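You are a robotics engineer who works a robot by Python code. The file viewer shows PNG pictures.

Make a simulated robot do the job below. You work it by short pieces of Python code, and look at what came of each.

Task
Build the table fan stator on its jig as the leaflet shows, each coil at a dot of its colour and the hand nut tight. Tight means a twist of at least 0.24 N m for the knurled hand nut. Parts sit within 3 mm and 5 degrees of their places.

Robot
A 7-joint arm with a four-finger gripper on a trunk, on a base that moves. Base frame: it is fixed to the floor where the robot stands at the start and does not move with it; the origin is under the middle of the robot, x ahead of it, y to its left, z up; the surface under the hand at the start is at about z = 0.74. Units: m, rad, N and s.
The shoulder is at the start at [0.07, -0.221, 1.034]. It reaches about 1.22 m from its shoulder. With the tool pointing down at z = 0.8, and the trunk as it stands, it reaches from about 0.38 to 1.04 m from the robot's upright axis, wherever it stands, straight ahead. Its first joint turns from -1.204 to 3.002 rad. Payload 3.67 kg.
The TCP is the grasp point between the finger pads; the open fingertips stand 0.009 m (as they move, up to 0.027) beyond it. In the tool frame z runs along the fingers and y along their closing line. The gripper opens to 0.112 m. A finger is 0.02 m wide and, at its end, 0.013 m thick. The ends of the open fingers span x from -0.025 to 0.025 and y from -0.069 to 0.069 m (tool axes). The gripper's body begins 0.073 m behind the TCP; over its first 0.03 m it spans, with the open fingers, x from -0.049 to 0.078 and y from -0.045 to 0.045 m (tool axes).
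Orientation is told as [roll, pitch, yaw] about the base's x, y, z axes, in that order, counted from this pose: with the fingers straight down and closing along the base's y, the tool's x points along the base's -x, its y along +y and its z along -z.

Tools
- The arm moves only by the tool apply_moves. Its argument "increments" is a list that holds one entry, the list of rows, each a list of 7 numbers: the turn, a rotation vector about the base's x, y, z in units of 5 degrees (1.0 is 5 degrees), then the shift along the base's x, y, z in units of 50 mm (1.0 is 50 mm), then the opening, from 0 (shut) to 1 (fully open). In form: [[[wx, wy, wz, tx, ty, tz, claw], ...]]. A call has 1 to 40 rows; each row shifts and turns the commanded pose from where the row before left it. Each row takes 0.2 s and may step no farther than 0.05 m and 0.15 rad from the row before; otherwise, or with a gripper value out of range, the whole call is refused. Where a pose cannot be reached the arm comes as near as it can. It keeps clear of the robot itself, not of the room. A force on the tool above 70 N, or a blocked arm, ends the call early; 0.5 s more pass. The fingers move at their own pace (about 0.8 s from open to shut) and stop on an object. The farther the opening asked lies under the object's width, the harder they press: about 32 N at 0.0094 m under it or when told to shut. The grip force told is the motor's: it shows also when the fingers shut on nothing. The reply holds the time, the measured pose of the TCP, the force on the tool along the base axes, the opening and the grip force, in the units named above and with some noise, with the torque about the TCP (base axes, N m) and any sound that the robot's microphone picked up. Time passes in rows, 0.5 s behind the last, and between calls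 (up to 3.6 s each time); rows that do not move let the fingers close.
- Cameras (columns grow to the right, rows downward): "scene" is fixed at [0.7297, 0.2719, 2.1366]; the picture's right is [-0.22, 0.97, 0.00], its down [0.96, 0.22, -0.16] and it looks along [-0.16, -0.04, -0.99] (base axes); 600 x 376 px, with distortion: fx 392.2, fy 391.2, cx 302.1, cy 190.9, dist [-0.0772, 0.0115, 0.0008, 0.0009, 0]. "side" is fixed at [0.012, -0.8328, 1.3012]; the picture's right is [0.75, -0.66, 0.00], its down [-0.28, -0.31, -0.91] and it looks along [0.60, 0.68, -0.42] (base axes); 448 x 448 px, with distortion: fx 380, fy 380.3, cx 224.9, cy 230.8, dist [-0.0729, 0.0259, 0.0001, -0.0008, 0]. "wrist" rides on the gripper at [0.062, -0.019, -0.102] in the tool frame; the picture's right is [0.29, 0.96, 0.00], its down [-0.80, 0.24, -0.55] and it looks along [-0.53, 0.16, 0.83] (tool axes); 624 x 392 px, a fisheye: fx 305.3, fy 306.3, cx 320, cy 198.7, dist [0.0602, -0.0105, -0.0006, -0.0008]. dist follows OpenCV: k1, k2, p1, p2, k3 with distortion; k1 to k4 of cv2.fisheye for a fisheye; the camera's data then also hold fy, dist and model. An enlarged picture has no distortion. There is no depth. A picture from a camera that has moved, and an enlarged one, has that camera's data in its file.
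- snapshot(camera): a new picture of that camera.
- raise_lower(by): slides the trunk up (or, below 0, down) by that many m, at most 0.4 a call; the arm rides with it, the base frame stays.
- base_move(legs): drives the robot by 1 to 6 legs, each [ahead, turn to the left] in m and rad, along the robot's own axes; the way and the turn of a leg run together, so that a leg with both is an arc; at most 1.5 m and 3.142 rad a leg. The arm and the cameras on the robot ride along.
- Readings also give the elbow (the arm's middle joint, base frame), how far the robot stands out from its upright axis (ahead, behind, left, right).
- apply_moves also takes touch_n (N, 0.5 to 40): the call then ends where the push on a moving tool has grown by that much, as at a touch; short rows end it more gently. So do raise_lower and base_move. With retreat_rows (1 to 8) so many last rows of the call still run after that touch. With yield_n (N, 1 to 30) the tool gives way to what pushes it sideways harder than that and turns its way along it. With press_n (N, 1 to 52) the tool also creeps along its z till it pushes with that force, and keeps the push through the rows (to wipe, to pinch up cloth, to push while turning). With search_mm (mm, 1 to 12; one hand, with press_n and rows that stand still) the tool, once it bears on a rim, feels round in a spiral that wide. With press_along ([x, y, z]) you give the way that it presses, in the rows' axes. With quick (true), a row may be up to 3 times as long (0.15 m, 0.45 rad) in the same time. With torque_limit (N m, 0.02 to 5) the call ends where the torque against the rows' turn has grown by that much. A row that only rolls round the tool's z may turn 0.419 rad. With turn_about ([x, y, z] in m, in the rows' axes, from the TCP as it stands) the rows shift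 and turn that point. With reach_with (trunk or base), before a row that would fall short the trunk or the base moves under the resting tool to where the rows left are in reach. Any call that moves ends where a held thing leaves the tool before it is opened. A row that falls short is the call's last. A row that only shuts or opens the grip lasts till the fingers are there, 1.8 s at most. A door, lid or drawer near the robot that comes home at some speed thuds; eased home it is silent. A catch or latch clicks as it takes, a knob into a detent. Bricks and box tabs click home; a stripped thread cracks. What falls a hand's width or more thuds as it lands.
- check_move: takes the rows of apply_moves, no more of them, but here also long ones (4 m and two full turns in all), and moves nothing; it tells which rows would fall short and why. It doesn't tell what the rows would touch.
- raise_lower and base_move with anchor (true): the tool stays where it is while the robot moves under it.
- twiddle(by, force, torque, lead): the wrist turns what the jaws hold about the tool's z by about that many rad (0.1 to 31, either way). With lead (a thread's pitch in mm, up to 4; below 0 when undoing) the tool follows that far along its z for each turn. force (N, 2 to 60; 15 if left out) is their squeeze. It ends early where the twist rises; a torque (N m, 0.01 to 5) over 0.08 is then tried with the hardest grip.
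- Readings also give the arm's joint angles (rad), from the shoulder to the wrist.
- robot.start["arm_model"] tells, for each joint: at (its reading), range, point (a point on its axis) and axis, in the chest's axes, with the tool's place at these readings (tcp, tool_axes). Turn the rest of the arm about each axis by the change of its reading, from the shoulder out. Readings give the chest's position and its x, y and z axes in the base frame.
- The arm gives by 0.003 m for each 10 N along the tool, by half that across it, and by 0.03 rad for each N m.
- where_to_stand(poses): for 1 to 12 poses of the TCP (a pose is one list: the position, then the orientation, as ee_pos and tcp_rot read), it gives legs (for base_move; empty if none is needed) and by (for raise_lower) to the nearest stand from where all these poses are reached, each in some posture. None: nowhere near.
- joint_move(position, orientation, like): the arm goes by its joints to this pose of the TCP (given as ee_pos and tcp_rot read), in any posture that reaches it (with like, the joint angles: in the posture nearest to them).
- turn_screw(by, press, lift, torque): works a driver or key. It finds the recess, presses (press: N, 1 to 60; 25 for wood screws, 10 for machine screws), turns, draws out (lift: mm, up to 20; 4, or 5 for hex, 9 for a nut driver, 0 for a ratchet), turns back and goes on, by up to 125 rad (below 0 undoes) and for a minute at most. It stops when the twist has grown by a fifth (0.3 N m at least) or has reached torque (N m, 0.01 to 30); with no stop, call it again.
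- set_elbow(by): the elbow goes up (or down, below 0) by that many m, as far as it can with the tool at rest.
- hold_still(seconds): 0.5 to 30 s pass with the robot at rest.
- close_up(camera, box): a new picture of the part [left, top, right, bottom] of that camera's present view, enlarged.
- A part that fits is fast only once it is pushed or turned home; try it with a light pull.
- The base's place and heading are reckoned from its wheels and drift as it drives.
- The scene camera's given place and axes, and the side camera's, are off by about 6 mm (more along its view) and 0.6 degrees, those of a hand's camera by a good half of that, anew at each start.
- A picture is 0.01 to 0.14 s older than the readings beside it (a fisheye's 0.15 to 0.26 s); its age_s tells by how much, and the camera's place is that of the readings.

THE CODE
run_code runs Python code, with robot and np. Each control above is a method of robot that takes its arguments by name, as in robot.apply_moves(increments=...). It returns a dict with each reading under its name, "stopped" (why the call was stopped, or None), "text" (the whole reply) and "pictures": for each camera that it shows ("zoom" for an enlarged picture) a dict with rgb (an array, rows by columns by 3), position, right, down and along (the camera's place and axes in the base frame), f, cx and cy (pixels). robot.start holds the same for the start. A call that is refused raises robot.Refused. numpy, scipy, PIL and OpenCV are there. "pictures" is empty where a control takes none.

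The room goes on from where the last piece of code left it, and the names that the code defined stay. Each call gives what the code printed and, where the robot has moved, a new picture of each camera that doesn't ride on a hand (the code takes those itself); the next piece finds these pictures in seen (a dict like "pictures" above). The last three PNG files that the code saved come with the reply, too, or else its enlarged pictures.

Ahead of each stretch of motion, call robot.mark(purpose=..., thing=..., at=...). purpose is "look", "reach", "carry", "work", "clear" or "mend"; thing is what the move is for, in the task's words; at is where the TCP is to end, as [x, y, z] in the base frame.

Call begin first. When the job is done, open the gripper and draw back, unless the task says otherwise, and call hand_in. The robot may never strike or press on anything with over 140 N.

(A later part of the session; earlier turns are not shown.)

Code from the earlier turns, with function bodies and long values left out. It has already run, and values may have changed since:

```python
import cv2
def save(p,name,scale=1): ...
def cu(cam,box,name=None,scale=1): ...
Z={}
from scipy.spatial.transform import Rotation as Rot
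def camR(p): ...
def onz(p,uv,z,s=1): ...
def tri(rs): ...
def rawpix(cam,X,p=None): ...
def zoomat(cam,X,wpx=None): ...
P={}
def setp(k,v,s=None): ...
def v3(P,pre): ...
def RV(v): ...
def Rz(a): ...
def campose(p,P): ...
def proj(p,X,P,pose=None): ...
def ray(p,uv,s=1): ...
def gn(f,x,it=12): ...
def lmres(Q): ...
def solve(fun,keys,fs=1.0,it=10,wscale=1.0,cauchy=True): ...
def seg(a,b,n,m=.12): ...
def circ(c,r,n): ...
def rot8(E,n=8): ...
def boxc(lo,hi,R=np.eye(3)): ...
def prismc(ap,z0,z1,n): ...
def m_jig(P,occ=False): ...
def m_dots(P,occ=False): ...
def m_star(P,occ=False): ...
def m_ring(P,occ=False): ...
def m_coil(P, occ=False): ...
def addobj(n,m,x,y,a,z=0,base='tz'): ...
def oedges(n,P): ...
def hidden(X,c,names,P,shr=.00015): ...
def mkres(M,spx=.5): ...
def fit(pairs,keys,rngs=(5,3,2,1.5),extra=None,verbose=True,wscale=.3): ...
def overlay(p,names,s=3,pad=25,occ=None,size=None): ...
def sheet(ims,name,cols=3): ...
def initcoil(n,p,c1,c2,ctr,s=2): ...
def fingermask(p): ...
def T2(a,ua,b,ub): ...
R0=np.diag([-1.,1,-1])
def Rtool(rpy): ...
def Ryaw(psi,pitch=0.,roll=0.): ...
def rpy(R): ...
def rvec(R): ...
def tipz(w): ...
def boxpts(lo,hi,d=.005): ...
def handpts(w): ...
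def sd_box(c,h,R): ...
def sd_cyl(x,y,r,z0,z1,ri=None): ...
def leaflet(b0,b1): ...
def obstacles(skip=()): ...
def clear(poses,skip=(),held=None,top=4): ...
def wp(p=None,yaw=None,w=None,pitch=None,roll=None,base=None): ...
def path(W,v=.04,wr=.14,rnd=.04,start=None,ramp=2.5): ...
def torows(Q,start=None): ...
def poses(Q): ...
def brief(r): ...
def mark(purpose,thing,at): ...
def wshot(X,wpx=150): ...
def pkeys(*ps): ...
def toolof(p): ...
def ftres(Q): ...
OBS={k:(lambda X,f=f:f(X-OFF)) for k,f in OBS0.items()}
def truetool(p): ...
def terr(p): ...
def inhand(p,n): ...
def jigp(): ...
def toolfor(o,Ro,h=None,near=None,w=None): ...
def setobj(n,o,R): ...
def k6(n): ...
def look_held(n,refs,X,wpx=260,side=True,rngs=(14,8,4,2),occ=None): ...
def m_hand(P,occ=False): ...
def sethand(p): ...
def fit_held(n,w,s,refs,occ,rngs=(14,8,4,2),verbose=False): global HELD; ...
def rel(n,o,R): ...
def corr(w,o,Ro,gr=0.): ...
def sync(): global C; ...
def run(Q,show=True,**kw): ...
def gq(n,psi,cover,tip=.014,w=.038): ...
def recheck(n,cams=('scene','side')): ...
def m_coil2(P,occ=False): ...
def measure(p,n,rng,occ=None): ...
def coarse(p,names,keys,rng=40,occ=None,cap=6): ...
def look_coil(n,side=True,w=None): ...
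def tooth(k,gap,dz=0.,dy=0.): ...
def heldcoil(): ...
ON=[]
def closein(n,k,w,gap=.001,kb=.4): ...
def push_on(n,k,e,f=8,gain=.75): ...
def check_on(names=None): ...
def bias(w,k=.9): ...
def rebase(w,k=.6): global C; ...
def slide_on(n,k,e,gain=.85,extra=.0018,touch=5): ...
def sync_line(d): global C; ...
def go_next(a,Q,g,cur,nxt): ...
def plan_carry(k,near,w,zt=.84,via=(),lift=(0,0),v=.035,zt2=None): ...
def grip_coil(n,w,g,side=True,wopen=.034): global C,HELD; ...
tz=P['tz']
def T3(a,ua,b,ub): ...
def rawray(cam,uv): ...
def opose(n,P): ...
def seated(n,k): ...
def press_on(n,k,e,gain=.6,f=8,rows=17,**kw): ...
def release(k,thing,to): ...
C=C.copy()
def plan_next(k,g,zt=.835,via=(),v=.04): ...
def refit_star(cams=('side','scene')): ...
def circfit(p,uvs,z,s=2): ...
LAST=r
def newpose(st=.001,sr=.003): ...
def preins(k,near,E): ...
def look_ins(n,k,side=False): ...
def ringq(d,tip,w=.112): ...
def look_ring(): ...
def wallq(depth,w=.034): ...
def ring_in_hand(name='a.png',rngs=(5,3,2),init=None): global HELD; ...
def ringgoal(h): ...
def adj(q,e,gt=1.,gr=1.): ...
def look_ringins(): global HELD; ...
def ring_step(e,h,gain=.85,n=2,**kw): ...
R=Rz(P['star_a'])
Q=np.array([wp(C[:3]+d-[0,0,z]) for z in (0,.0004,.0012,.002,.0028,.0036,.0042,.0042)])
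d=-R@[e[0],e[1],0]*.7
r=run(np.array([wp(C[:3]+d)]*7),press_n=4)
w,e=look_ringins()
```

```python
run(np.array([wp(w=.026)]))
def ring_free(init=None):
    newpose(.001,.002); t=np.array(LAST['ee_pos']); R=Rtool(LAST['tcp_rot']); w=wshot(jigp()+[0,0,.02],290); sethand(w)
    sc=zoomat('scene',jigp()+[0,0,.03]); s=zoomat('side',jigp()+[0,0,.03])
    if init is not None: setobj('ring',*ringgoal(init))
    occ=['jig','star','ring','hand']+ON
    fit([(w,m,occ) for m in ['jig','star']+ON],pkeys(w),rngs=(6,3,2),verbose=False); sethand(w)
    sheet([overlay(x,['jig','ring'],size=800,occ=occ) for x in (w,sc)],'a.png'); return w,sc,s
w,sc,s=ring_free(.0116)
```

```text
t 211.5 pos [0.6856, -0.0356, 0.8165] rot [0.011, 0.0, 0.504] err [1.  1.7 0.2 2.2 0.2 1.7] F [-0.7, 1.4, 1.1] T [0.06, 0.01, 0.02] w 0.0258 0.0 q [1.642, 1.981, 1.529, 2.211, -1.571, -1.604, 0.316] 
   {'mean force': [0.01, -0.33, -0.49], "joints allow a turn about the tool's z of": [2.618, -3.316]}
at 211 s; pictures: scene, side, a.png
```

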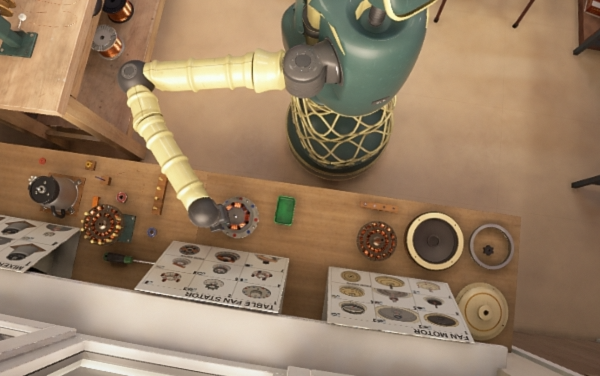

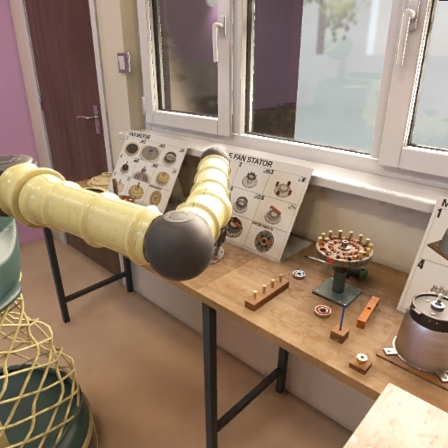

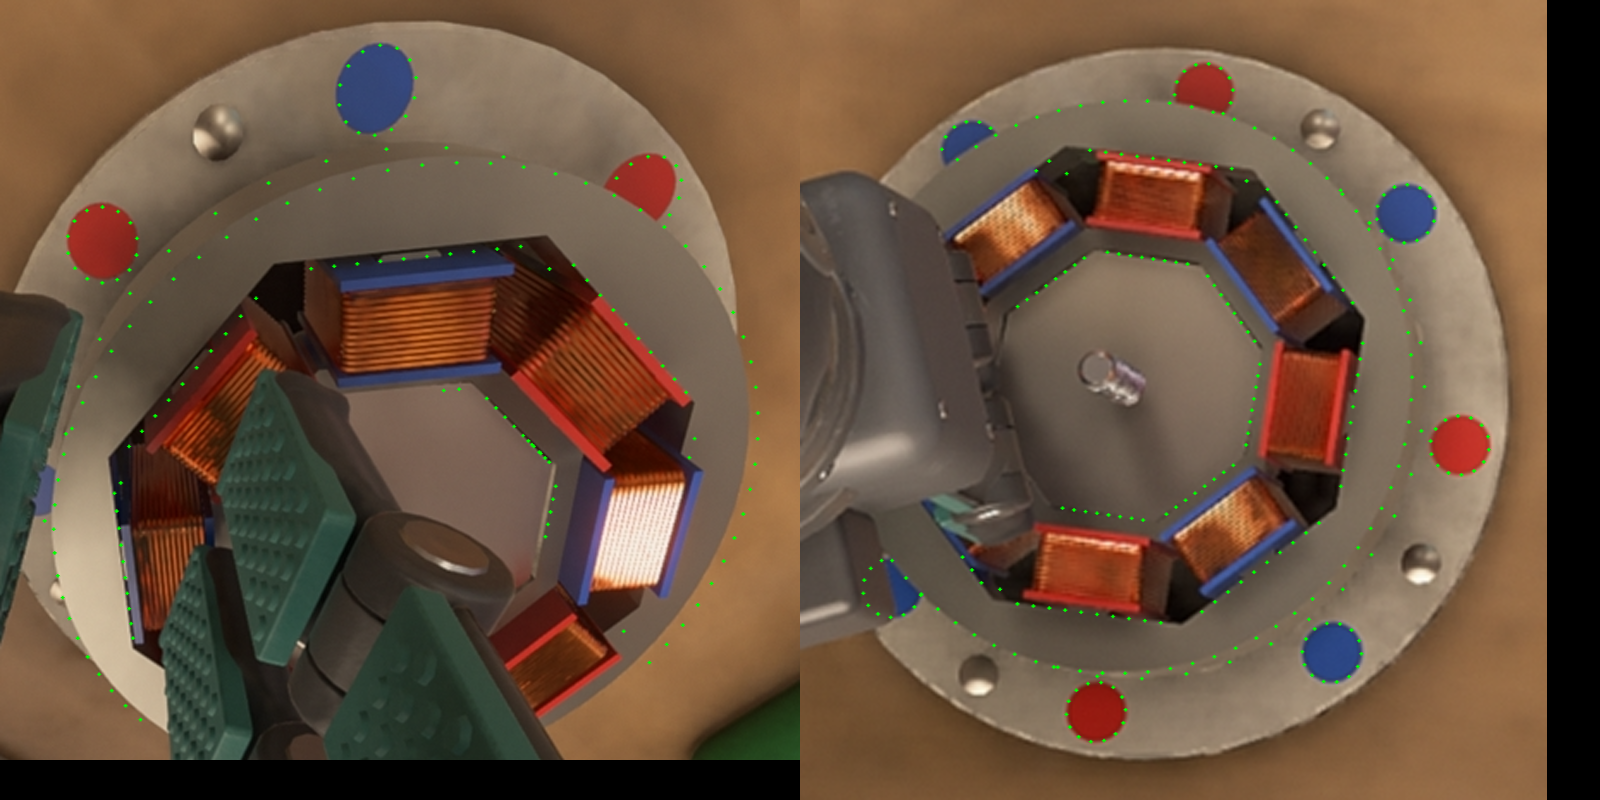

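```python
w,sc,s=ring_free(.0116); occ=['jig','star','ring','hand']+ON
print(coarse(w,['ring'],['ring_x','ring_y'],20,occ))
fit([(w,'ring',occ)],k6('ring'),rngs=(6,4,2)); print((rel('ring',*ringgoal(0))*1e3).round(2))
fit([(w,'ring',occ),(sc,'ring',occ)],k6('ring'),rngs=(3,2)); print((rel('ring',*ringgoal(0))*1e3).round(2))
sheet([overlay(x,['jig','ring','star']+ON,size=800,occ=occ) for x in (w,sc)],'a.png')
```

```text
(array([-3, -4]), np.float64(0.8726919627249411))
n 108 med px 0.2 ring_x=660.81±0.06 ring_y=6.32±0.08 ring_z=17.84±0.13 ring_a=98.74±4.34 ring_rx=3.64±2.56 ring_ry=-0.70±3.49
[-0.13 -0.67  9.46  3.64 -0.71 -4.81]
n 228 med px 0.27 ring_x=660.76±0.05 ring_y=6.35±0.07 ring_z=17.85±0.12 ring_a=101.89±3.51 ring_rx=2.26±2.46 ring_ry=-3.84±3.15
[-0.17 -0.64  9.47  2.26 -3.84 -1.66]
at 211 s; pictures: a.png
```

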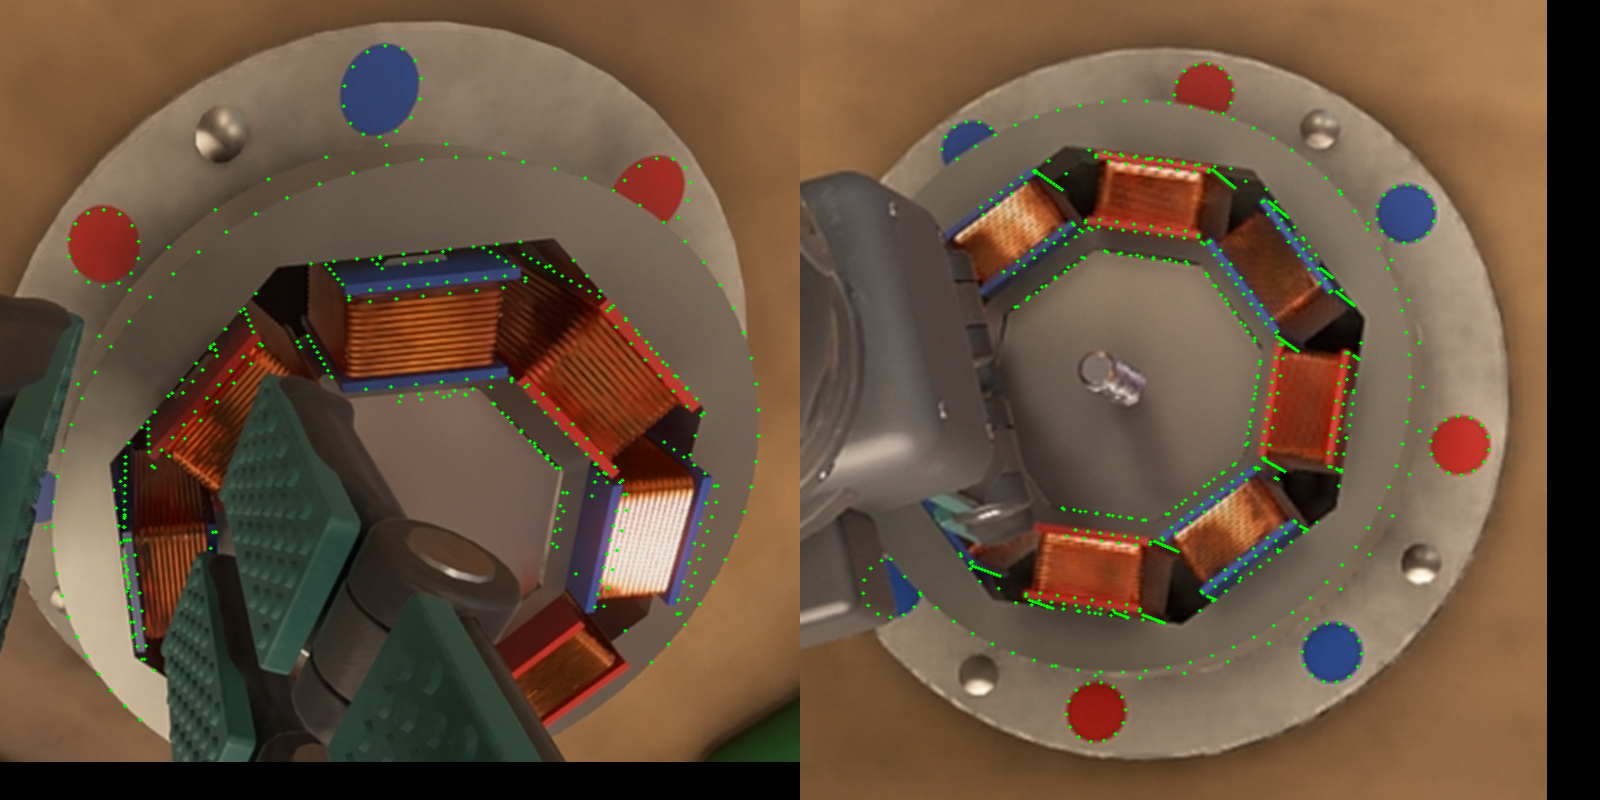

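```python
def m_bar(P,occ=False):
    l,w,h,t,f=P['b_l']/2,P['b_w']/2,P['b_h'],P['b_t'],P['b_f']
    if occ: return [boxc([-l,-w,h-t],[l,w,h]),boxc([l-f,-w,0],[l,w,h]),boxc([-l,-w,0],[-l+f,w,h])]
    E=np.vstack([seg([-l,w,h],[l,w,h],36,.03),seg([l,-w,h],[l,w,h],10),seg([l,w,0],[l,w,h],6),seg([l,-w,0],[l,-w,h],6),seg([l,-w,0],[l,w,0],5),seg([-l+f,w,h-t],[l-f,w,h-t],16,.05)])
    return np.vstack([rot8(E,2),circ([0,0,h],P['b_r'],20)])
P.update(b_l=.1175,b_w=.0178,b_h=.0207,b_t=.008,b_f=.008,b_r=.0046)
addobj('bar',m_bar,.7692,-.508,.208)
Z['side_B3']['cam']='side'
fit([(Z['side_B3'],'bar',['bar']),(Z['sc_left'],'bar')],['bar_x','bar_y','bar_a','b_l','b_w','b_h','b_t','b_r'],rngs=(3,2,1.5))
sheet([overlay(Z['side_B3'],['bar'],size=600),overlay(Z['sc_left'],['bar'],size=600)],'a.png')
def barq(s,pitch,w=.032,tip=.007):
    a=P['bar_a']; R=Ryaw(a,pitch); c=np.array([P['bar_x']+s*np.cos(a),P['bar_y']+s*np.sin(a),tz+tip])
    return np.r_[c-R@[0,0,.028],0,pitch,a,w]
for s in (-.02,-.027,-.033):
    for pt in (0,-.1,-.15): print(s,pt,[(k,float(v)) for k,v,_ in clear(poses([wp(barq(s,pt)[:3]+[0,0,dz],base=barq(s,pt)) for dz in (0,.02,.04,.06,.08)]),skip=['bar'])])
print('disc',[onz(Z['sc_obs'],uv,.866,2).round(4) for uv in [(573,440),(700,557),(827,420),(715,305)]],circfit(Z['sc_obs'],[(573,440),(700,557),(827,420),(715,305)],.866))
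```

```text
n 212 med px 0.08 bar_x=768.35±0.13 bar_y=-508.12±0.05 bar_a=210.26±0.87 b_l=116.17±0.24 b_w=17.92±0.06 b_h=20.87±0.09 b_t=7.97±0.26 b_r=4.49±0.09
-0.02 0 [('disc', -5.3), ('table', 7.9), ('sbase', 24.2), ('jplate', 34.9)]
-0.02 -0.1 [('disc', 1.3), ('table', 5.4), ('sbase', 24.4), ('needle', 31.2)]
-0.02 -0.15 [('table', 4.2), ('disc', 5.0), ('sbase', 24.5), ('needle', 29.2)]
-0.027 0 [('disc', -0.8), ('table', 7.9), ('sbase', 24.9), ('jplate', 34.2)]
-0.027 -0.1 [('table', 5.4), ('disc', 6.3), ('sbase', 25.2), ('needle', 31.7)]
-0.027 -0.15 [('table', 4.2), ('disc', 10.2), ('sbase', 25.4), ('needle', 29.6)]
-0.033 0 [('disc', 3.3), ('table', 7.9), ('sbase', 25.5), ('jplate', 33.5)]
-0.033 -0.1 [('table', 5.4), ('disc', 10.8), ('sbase', 25.9), ('needle', 32.1)]
-0.033 -0.15 [('table', 4.2), ('disc', 14.9), ('sbase', 26.1), ('needle', 29.9)]
disc [array([ 0.8186, -0.4724,  0.866 ]), array([ 0.863 , -0.3847,  0.866 ]), array([ 0.776 , -0.3401,  0.866 ]), array([ 0.7296, -0.4198,  0.866 ])] (array([ 0.7973, -0.4063]), 0.0693)
at 211 s; pictures: a.png
```

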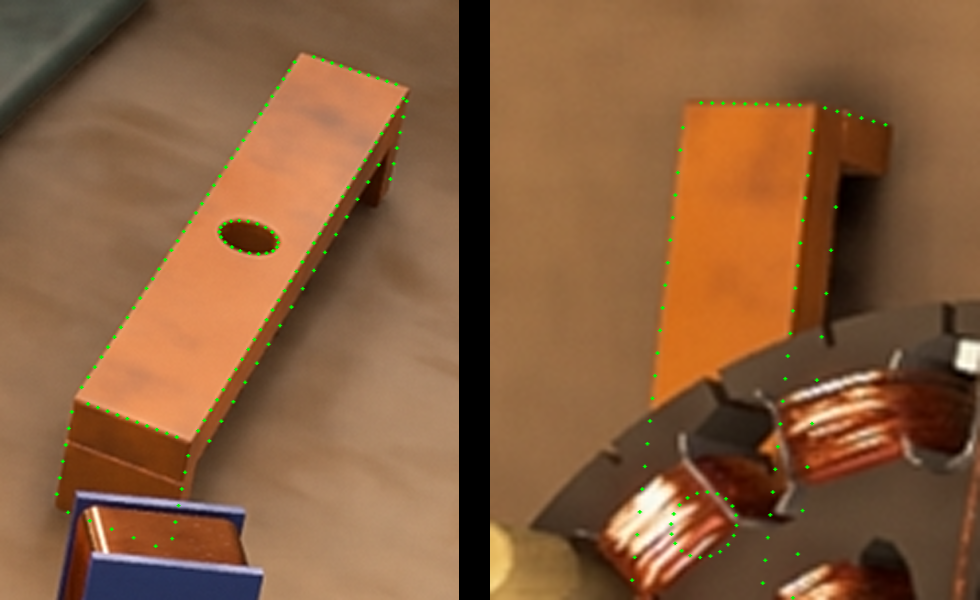

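```python
OBS['ringon']=sd_cyl(P['jig_x'],P['jig_y'],.0595,.74,jigp()[2]+.032)
OBS['disc']=sd_cyl(.7977,-.404,.071,.845,.895)
gb=barq(-.031,-.1,tip=.0145); pre=barq(-.040,-.1,tip=.040)
b=wp(C[:3]+[0,0,.05],roll=0,pitch=0)
Q=path([b,wp([.61,-.30,.93],base=gb,pitch=-.05),wp([.665,-.525,.925],base=gb),wp([pre[0]-.012,pre[1]-.003,.88],base=gb),pre],v=.042,rnd=.04); Q=np.vstack([Q,pre])
c=clear(poses(Q),skip=['core','stud','ringon']); ck=robot.check_move(increments=[torows(np.vstack([Q,gb]))])['text']; print(len(Q),c,clear(poses([gb])),ck)
if c[0][1]>9 and ck.startswith('every'):
    mark('reach','clamp bar',gb); run(Q); print(LAST['elbow'])
    save(robot.snapshot(camera='wrist')['pictures']['wrist'],'c.png',1.6); check_on()
```

```text
20 [('disc', np.float64(15.2), 18), ('bar', np.float64(19.5), 18), ('needle', np.float64(34.7), 15), ('jar', np.float64(35.2), 18)] [('bar', np.float64(6.9), 0), ('disc', np.float64(8.1), 0), ('table', np.float64(12.9), 0), ('sbase', np.float64(27.3), 0)] every row is in reach
t 216.6 pos [0.7287, -0.5162, 0.8059] rot [-0.006, -0.098, 0.208] err [ 2.2  0.9 -1.2 -6.3  0.7 -2.9] F [0.9, 0.6, 0.6] T [0.0, 0.01, 0.0] w 0.0322 0.1 q [1.656, 2.194, 1.599, 1.442, -1.625, -1.546, -0.377] 
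   {"joints allow a turn about the tool's z of": [3.316, -2.443]}
[0.224, -0.3788, 1.0122]
at 217 s; pictures: scene, side, c.png, b.png
```

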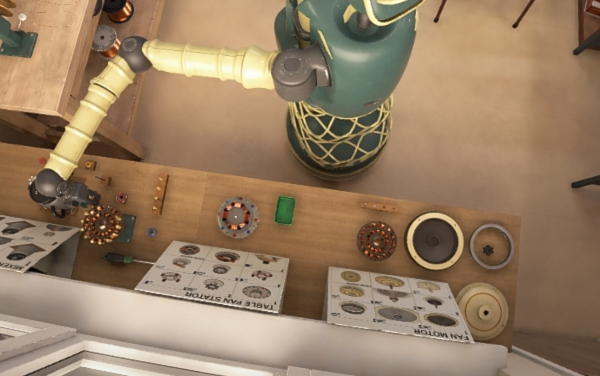

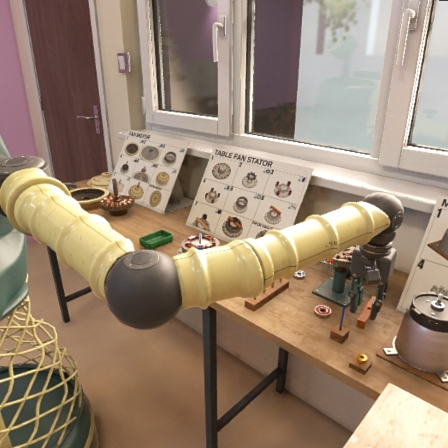

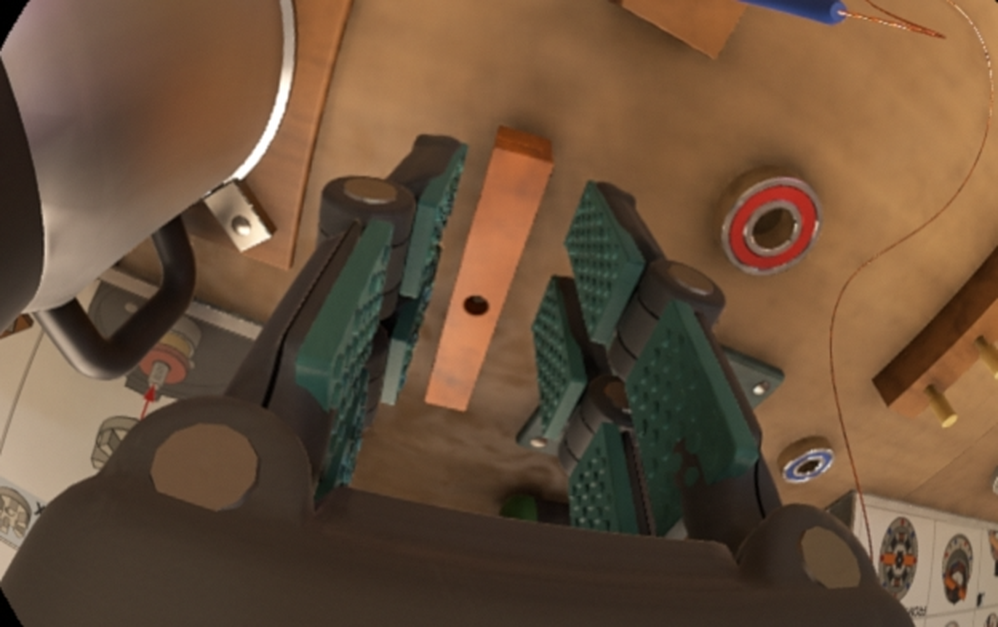

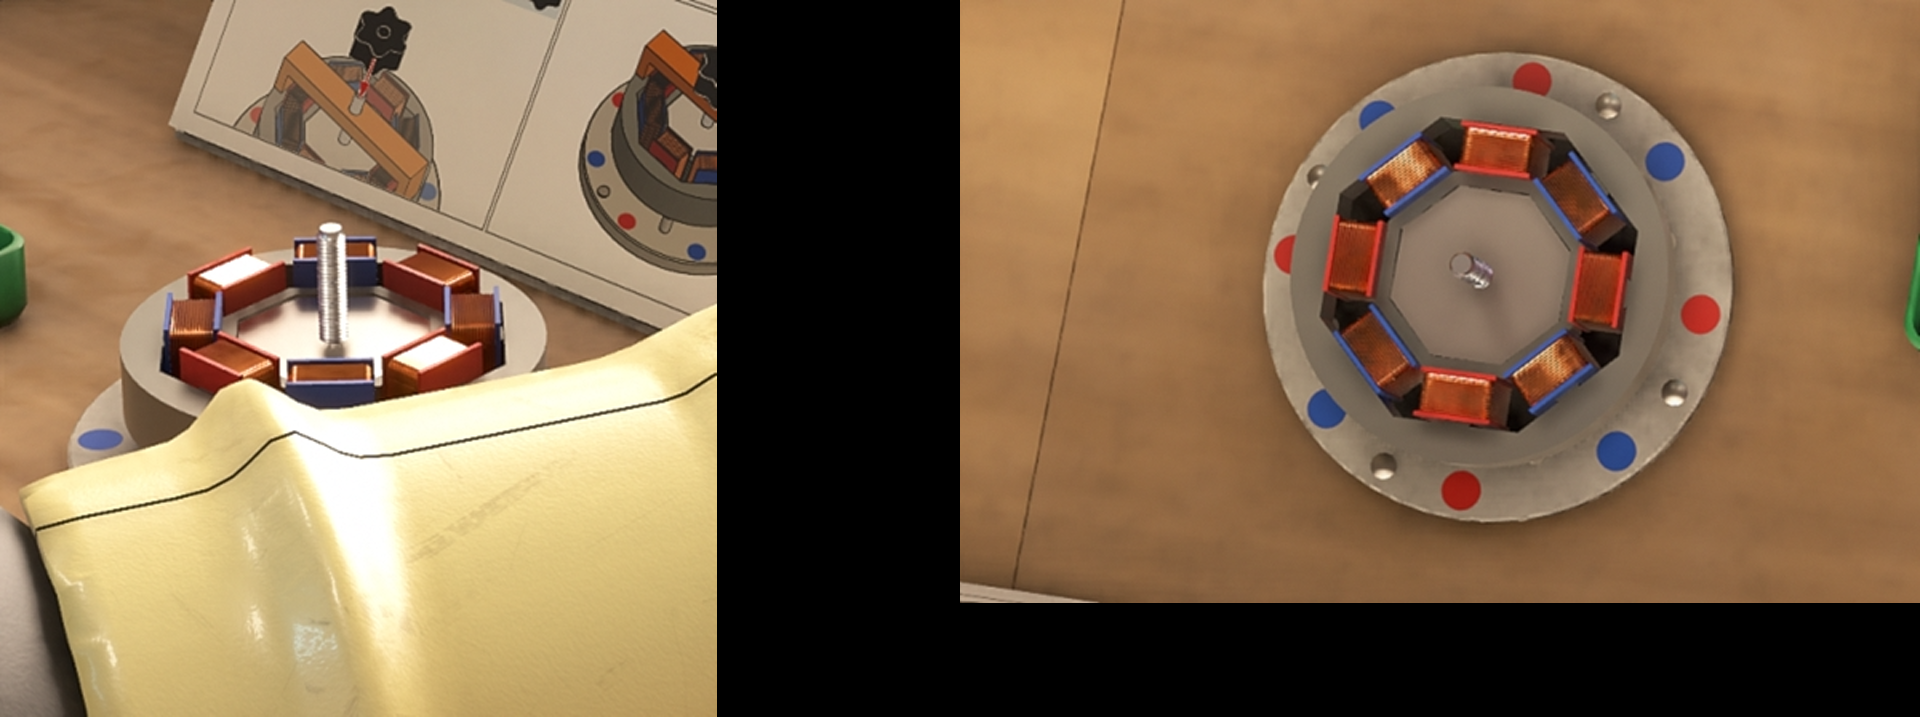

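```python
s=zoomat('side',jigp()+[0,0,.02]); sc=zoomat('scene',jigp()+[0,0,.02]); occ=['jig','star','ring']+ON
def armmask(p):
    hsv=cv2.cvtColor(p['rgb'],cv2.COLOR_RGB2HSV); m=((hsv[...,0]>=19)&(hsv[...,0]<35)&(hsv[...,1]>80)).astype(np.uint8)
    p['mask']=cv2.dilate(cv2.morphologyEx(cv2.morphologyEx(m,cv2.MORPH_CLOSE,np.ones((5,5))),cv2.MORPH_OPEN,np.ones((11,11))),np.ones((9,9)))>0
armmask(s)
fit([(p,m,occ) for p in (s,sc) for m in ['ring','star']+ON],k6('ring')+['star_x','star_y','star_a','star_z','on_dz']+[m+'_dr' for m in ON],rngs=(5,3,2,1.5))
print((rel('ring',*ringgoal(0))*1e3).round(2),(P['star_z']-P['jig_z'])*1e3)
sheet([overlay(x,['ring'],size=700,occ=occ) for x in (s,sc)],'b.png')
print('pins',T3('sc_jig',(484,160),'side_jig',(355,641)),T3('sc_jig',(324,415),'side_jig',(722,566)),T3('sc_jig',(495,345),'side_jig',(464,284)),P['jig_z'])
def look_bar():
    newpose(); w=wshot([P['bar_x']-.02,P['bar_y']-.004,tz+.02],210); sethand(w); occ=['bar','hand']
    print(coarse(w,['bar'],pkeys(w)[:2],50,occ))
    fit([(w,'bar',occ)],pkeys(w),rngs=(6,4,2))
    h=inhand(w,'bar'); print('tool err',(terr(w)*1e3).round(2),'bar in tool',(h[0]*1e3).round(2),Rot.from_matrix(R0@h[1]).as_euler('xyz'))
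    sheet([overlay(x,['bar'],size=700,pad=80,occ=occ) for x in (w,zoomat('side',[.75,-.5,.80]))],'a.png'); return w
w=look_bar()
```

```text
n 607 med px 0.23 ring_x=660.82±0.06 ring_y=6.57±0.06 ring_z=20.06±0.08 ring_a=103.72±4.92 ring_rx=-1.13±2.12 ring_ry=-0.07±1.89 star_x=660.86±0.07 star_y=6.89±0.08 star_a=99.23±2.42 star_z=20.03±0.12 on_dz=-0.45±0.13 R4_dr=-0.01±0.13 R2_dr=0.01±0.13 R3_dr=-0.22±0.13 R1_dr=-0.08±0.12 B2_dr=-0.18±0.10 B3_dr=0.09±0.14 B1_dr=-0.08±0.10 B4_dr=-0.19±0.15
[-0.07 -0.32 11.67 -1.13 -0.07  4.49] 11.647583953328658
pins (array([ 0.6119, -0.0188,  0.0199]), [0.15, 0.15]) (array([ 0.6863, -0.0421,  0.0198]), [0.21, 0.21]) (array([0.6612, 0.0071, 0.0728]), [0.1, 0.1]) 0.00838582664568293
(array([-2, -1]), np.float64(0.9976802448683891))
n 141 med px 0.21 p69_tx=0.01±0.12 p69_ty=0.42±0.14 p69_tz=0.05±0.23 p69_rx=-0.25±2.63 p69_ry=1.47±2.26 p69_rz=2.41±0.64
tool err [ 2.51  0.86 -1.51 -5.5   1.2  -0.74] bar in tool [-33.5    0.06  69.95] [0.0052 0.0977 0.0007]
at 217 s; pictures: b.png, a.png
```

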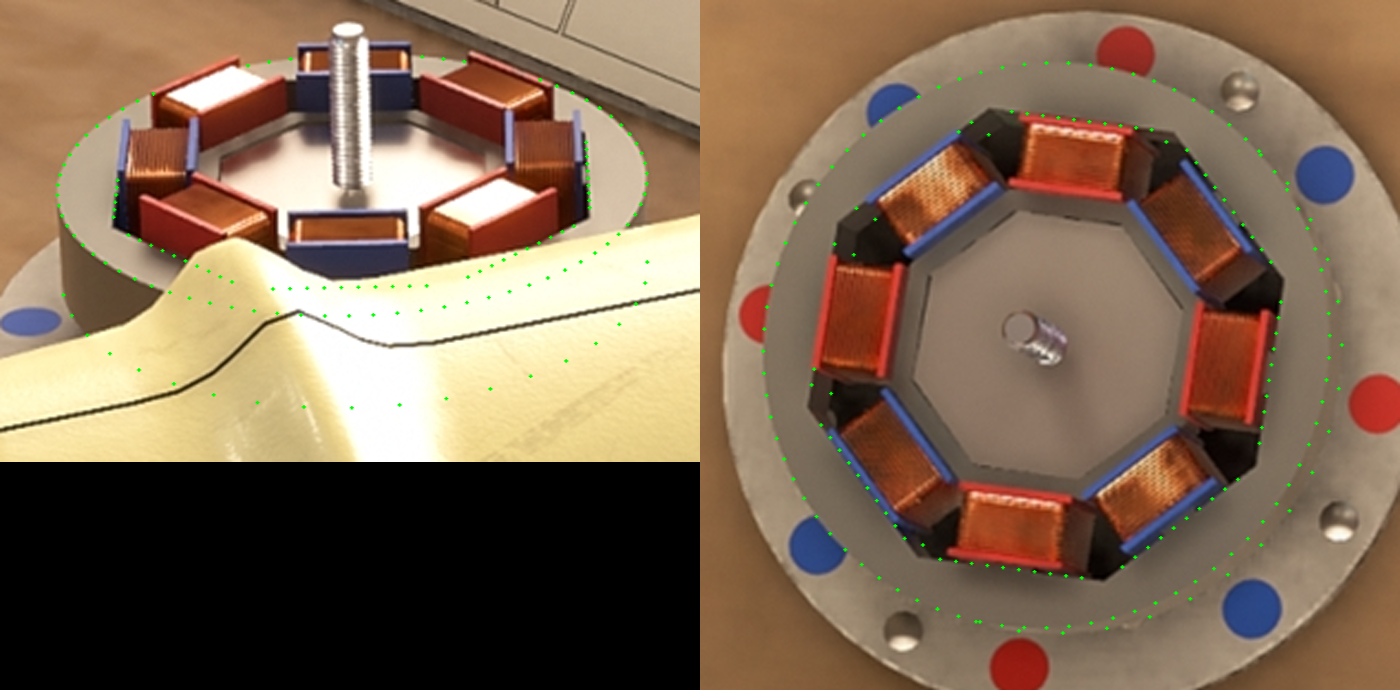

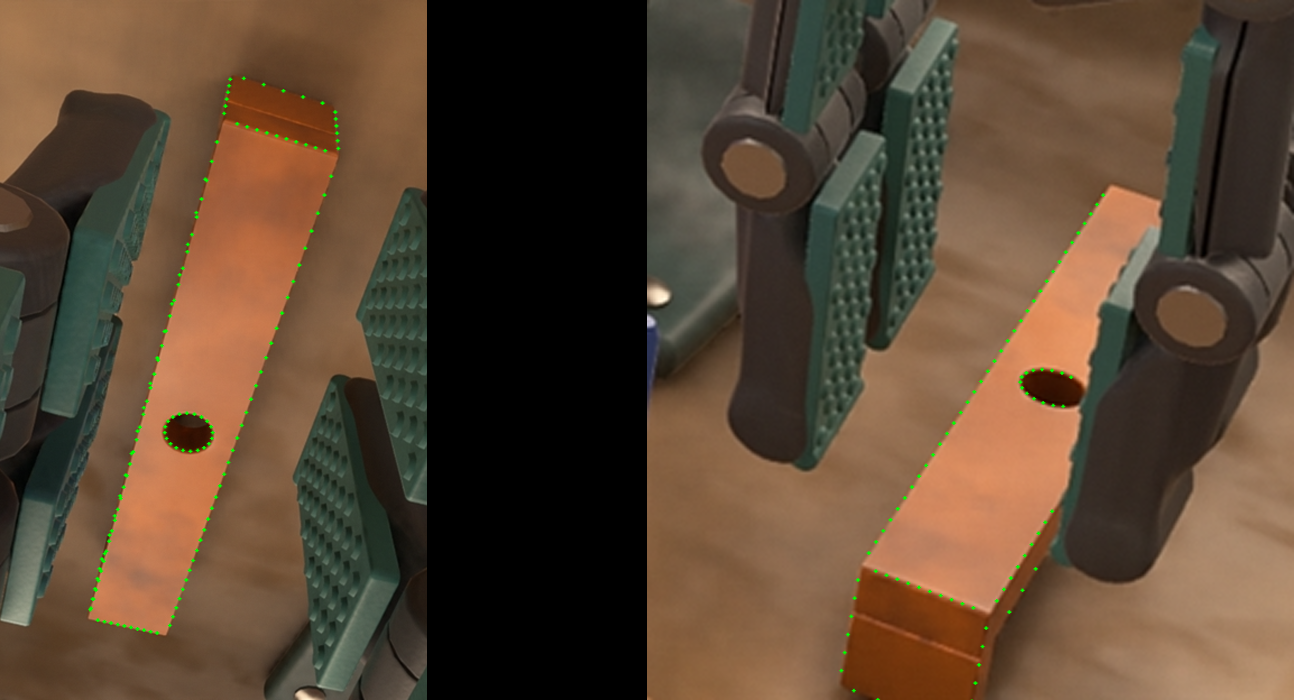

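```python
e=terr(w); C=C.copy(); C[:3]+=e[:3]; rebase(w,.8)
Q=path([gb],v=.010,ramp=1.5); run(np.vstack([Q,gb]),touch_n=6)
w=look_bar(); e=terr(w)
if abs(e[2])<.0013 and not LAST['stopped']:
    run(np.array([wp(w=.006)])); w=look_bar()
```

```text
t 219.0 pos [0.7332, -0.5156, 0.7823] rot [0.001, -0.1, 0.208] err [-2.1 -0.4  0.7  1.   0.2 -2.2] F [-0.6, 0.3, 0.5] T [0.01, 0.02, 0.0] w 0.0322 0.1 q [1.663, 2.183, 1.55, 1.428, -1.616, -1.506, -0.377] 
   {"joints allow a turn about the tool's z of": [3.491, -2.443]}
(array([ 3, -3]), np.float64(0.9369446062004895))
n 110 med px 0.18 p70_tx=1.75±0.08 p70_ty=0.17±0.07 p70_tz=-1.34±0.19 p70_rx=0.38±2.58 p70_ry=2.72±2.11 p70_rz=2.11±0.75
tool err [ 0.35  0.45 -0.16  0.45  4.49 -0.79] bar in tool [-29.17  -0.4   45.19] [-0.0013  0.0957  0.0008]
t 219.6 pos [0.7332, -0.5161, 0.7824] rot [-0.001, -0.1, 0.208] err [-2.1 -0.9  0.8 -1.  -0.2 -2.4] F [0.7, -0.5, 0.1] T [0.02, 0.02, 0.0] w 0.018 32.3 q [1.663, 2.183, 1.55, 1.429, -1.62, -1.504, -0.375] 
   {'mean force': [0.44, 0.09, 0.46], "joints allow a turn about the tool's z of": [3.491, -2.443]}
(array([3, 8]), np.float64(0.9729505475386744))
n 57 med px 0.19 p71_tx=-0.61±0.10 p71_ty=-1.11±0.10 p71_tz=-0.60±0.27 p71_rx=0.79±2.70 p71_ry=1.20±2.20 p71_rz=1.83±1.04
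tool err [ 0.17  0.07  0.56 -1.35  3.65  0.53] bar in tool [-29.34  -0.03  45.95] [ 0.0005  0.0961 -0.0005]
at 220 s; pictures: scene, side, a.png
```

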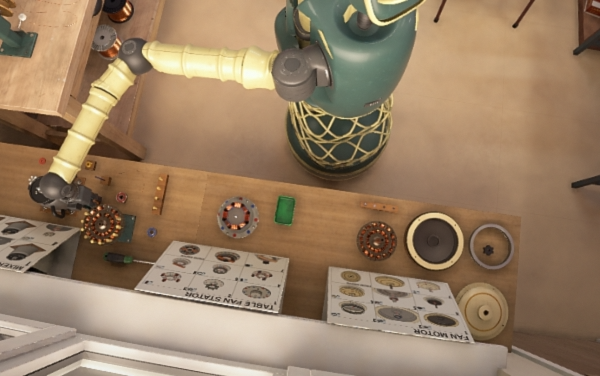

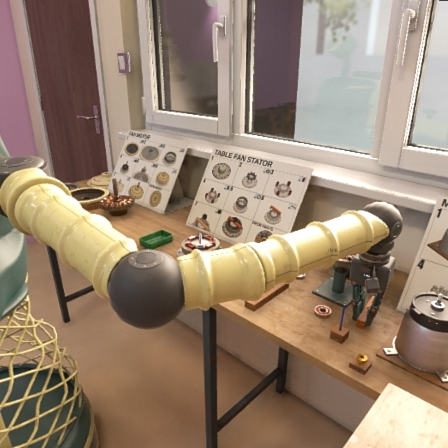

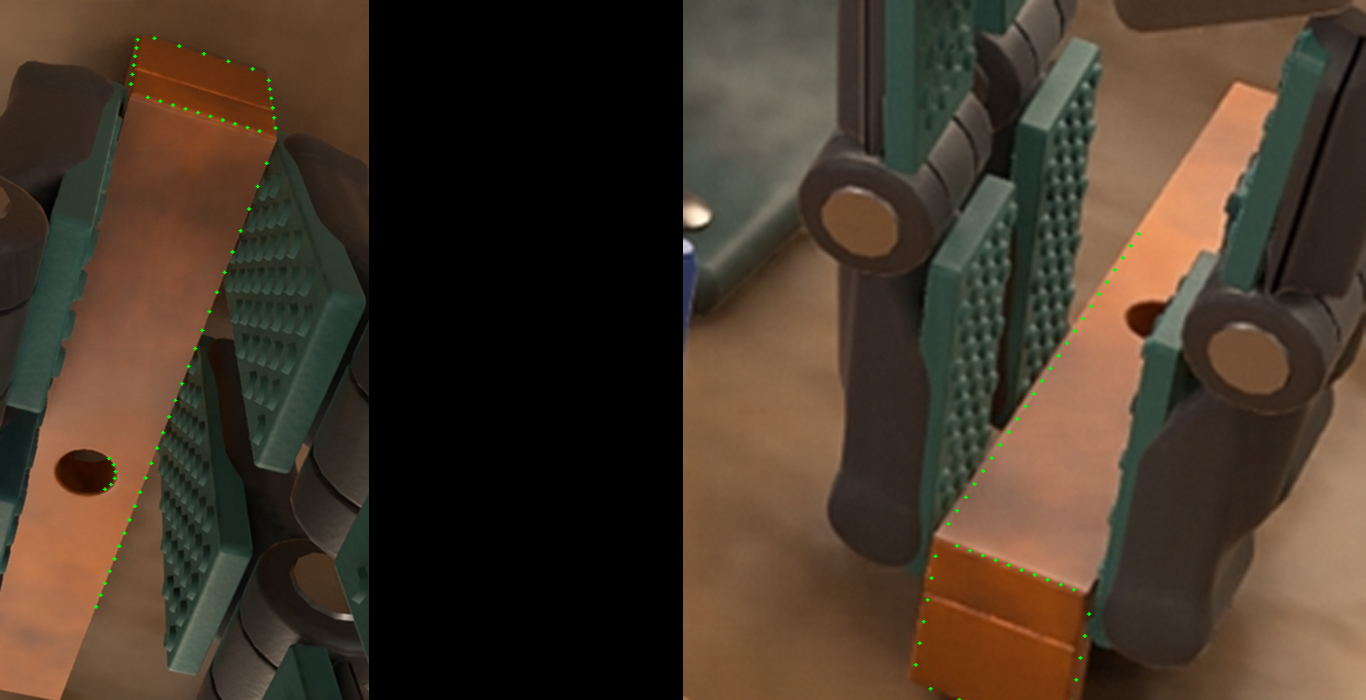

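```python
HELD=inhand(w,'bar'); OBS.pop('bar')
def bargoal(h): return jigp()+[0,0,h],Rz(P['jig_a']+np.pi/2)
q=toolfor(*bargoal(.0575),near=1.66); print(q)
hp=boxpts([-.058,-.009,.013],[.058,.009,.021]); hp=np.vstack([hp,boxpts([-.058,-.009,0],[-.049,.009,.013]),boxpts([.049,-.009,0],[.058,.009,.013])])@HELD[1].T+HELD[0]
Q=path([wp(C[:3]+[-.008,-.003,.04]),wp([.69,-.53,.925]),wp([.60,-.46,.945],yaw=.3),wp([.60,-.2,.93],yaw=1.2),wp([q[0],q[1],.90],base=q),q],v=.036,rnd=.04); Q=np.vstack([Q,q])
c=clear(poses([wp(w=.018,base=x) for x in Q]),skip=['table'],held=hp,top=5); ck=robot.check_move(increments=[torows(Q)])['text']; print(len(Q),c,ck)
def look_barins():
    global HELD
    newpose(.001,.002); t=np.array(LAST['ee_pos']); R=Rtool(LAST['tcp_rot']); w=wshot(t+R@[.0,0,.05],290); sethand(w)
    t,R=truetool(w); setobj('bar',t+R@HELD[0],R@HELD[1]); occ=['jig','star','ring','bar','hand']+ON; refs=['jig','ring']
    print(coarse(w,refs,pkeys(w)[:2],20,occ))
    t,R=truetool(w); setobj('bar',t+R@HELD[0],R@HELD[1]); sethand(w)
    fit([(w,m,occ) for m in refs],pkeys(w),rngs=(5,3),verbose=False)
    fit([(w,m,occ) for m in refs+['star']+ON],pkeys(w),rngs=(2,1.5),verbose=False)
    t,R=truetool(w); setobj('bar',t+R@HELD[0],R@HELD[1]); sethand(w)
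    w2=wshot(t+R@[-.01,0,.02],190); s=zoomat('side',jigp()+[0,0,.04]); sc=zoomat('scene',jigp()+[0,0,.04])
    fit([(w2,'bar')],k6('bar'),rngs=(6,3,2),verbose=False)
    HELD=inhand(w,'bar'); print('tool err',(terr(w)*1e3).round(2),'bar in tool',(HELD[0]*1e3).round(2),Rot.from_matrix(R0@HELD[1]).as_euler('xyz'))
    e=rel('bar',*bargoal(0)); print('bar on jig',(e*1e3).round(2))
    sheet([overlay(x,refs+['bar'],size=650,occ=occ) for x in (w,s,sc)],'a.png'); sheet([overlay(w2,['bar'],size=700)],'b.png'); return w,e
if c[0][1]>5 and ck.startswith('every'):
    mark('carry','clamp bar',toolfor(*bargoal(.0316),near=1.66)); run(Q); w,e=look_barins()
```

```text
[ 0.6638 -0.0266  0.848  -0.0006 -0.0961  1.6587  0.006 ]
24 [('stud', np.float64(5.5), 22), ('disc', np.float64(9.4), 0), ('core', np.float64(16.5), 22), ('ringon', np.float64(25.5), 22), ('needle', np.float64(33.1), 3)] every row is in reach
t 225.3 pos [0.6621, -0.0256, 0.8488] rot [0.003, -0.101, 1.655] err [-1.7  1.   0.8  4.5  3.9 -3.3] F [-0.6, 0.0, -0.8] T [-0.04, -0.04, 0.04] w 0.018 31.7 q [1.557, 2.032, 1.67, 2.248, -1.435, -1.569, -0.848] 
   {"joints allow a turn about the tool's z of": [3.84, -2.094]}
(array([-1, -4]), np.float64(0.916250780649748))
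tool err [-3.05  0.84 -0.55  3.12  4.54 -0.19] bar in tool [-29.92   0.07  46.44] [ 0.0049  0.0954 -0.0021]
bar on jig [ 1.87  3.24 56.64  8.8  -4.3  -1.75]
at 225 s; pictures: scene, side, a.png, b.png
```

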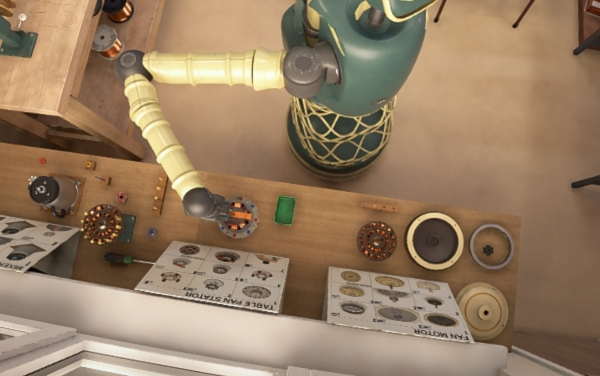

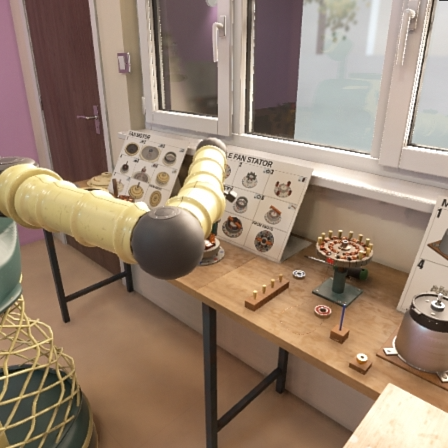

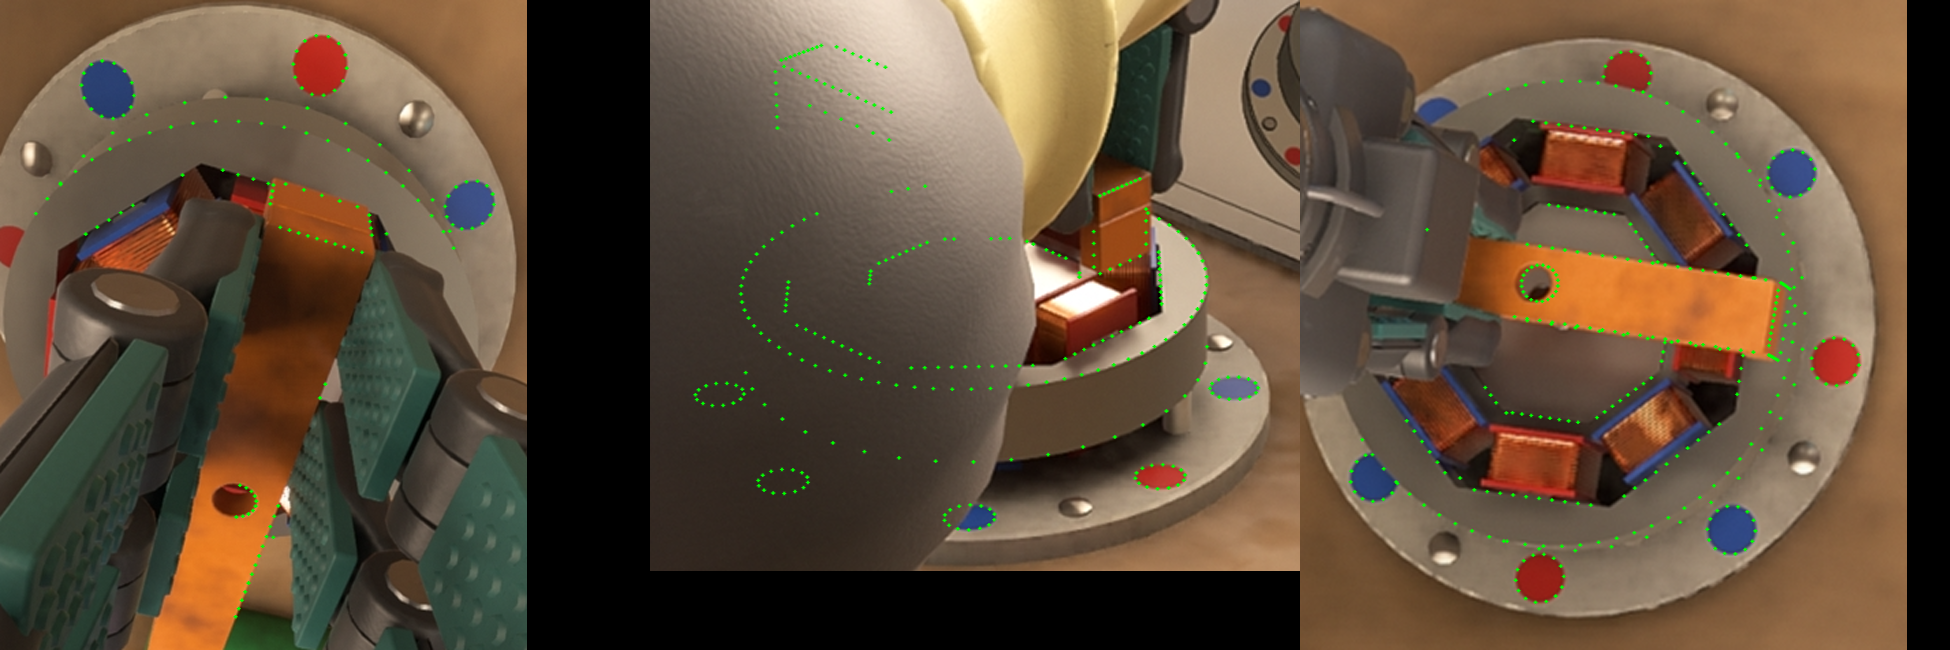

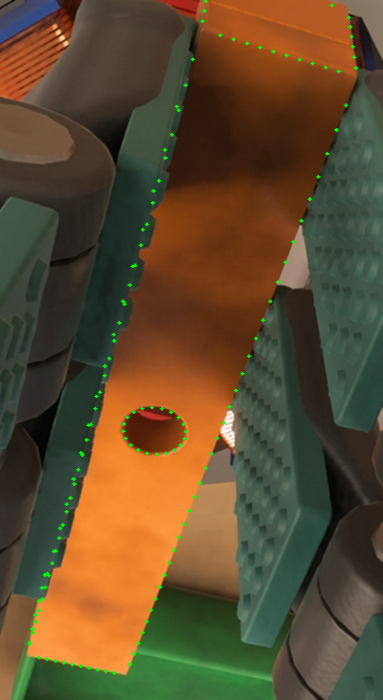

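```python
_lb=look_barins
def look_barins():
    global HELD
    w,e=_lb(); t,R=truetool(w); w2=wshot(t+R@[-.01,0,.02],190); sc=zoomat('scene',jigp()+[0,0,.04])
    fit([(w2,'bar'),(sc,'bar',['bar','hand'])],k6('bar'),rngs=(3,2,1.5),verbose=False); HELD=inhand(w,'bar')
    e=rel('bar',*bargoal(0)); print('with scene',(e*1e3).round(2)); sheet([overlay(sc,['bar'],size=600,occ=['bar','hand'])],'b.png'); return w,e
w,e=look_barins()
def bar_step(e,h,gain=.85,n=2,**kw):
    R=bargoal(0)[1]; d=-R@[e[0],e[1],0]*gain; dz=h-e[2]
    Q=np.array([wp(C[:3]+d+[0,0,dz*min(1,(i+1)/n)]) for i in range(n+1)])
    r=run(Q,**kw)
    if r['stopped']: sync_line(np.array([0,0,1.]))
    return look_barins()
w,e=bar_step(e,.0535)
```

```text
(array([-1, -4]), np.float64(0.9181636171754227))
tool err [-3.06  0.84 -0.55  3.07  4.52 -0.19] bar in tool [-29.83   0.02  46.3 ] [ 0.0039  0.0967 -0.0018]
bar on jig [ 1.77  3.2  56.77  7.77 -2.87 -1.5 ]
with scene [ 0.49  2.8  58.37  3.68 12.73  2.17]
t 226.3 pos [0.6652, -0.0273, 0.8439] rot [0.003, -0.101, 1.655] err [-1.  -0.5  0.7  4.5  3.9 -3.3] F [-0.7, -0.4, -2.3] T [-0.08, 0.03, 0.0] w 0.018 31.2 q [1.553, 2.028, 1.66, 2.241, -1.442, -1.56, -0.853] 
   {"joints allow a turn about the tool's z of": [3.84, -2.094]}
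(array([-2, -1]), np.float64(0.9221641059916079))
tool err [-2.3  -1.28  0.85  3.72  3.82 -0.18] bar in tool [-29.9   -0.04  46.4 ] [-0.001   0.0955 -0.0022]
bar on jig [-0.72  0.15 53.23  2.13 -4.68 -1.81]
with scene [-0.54  0.26 53.    5.5  -6.68 -2.02]
at 226 s; pictures: scene, side, a.png, b.png
```

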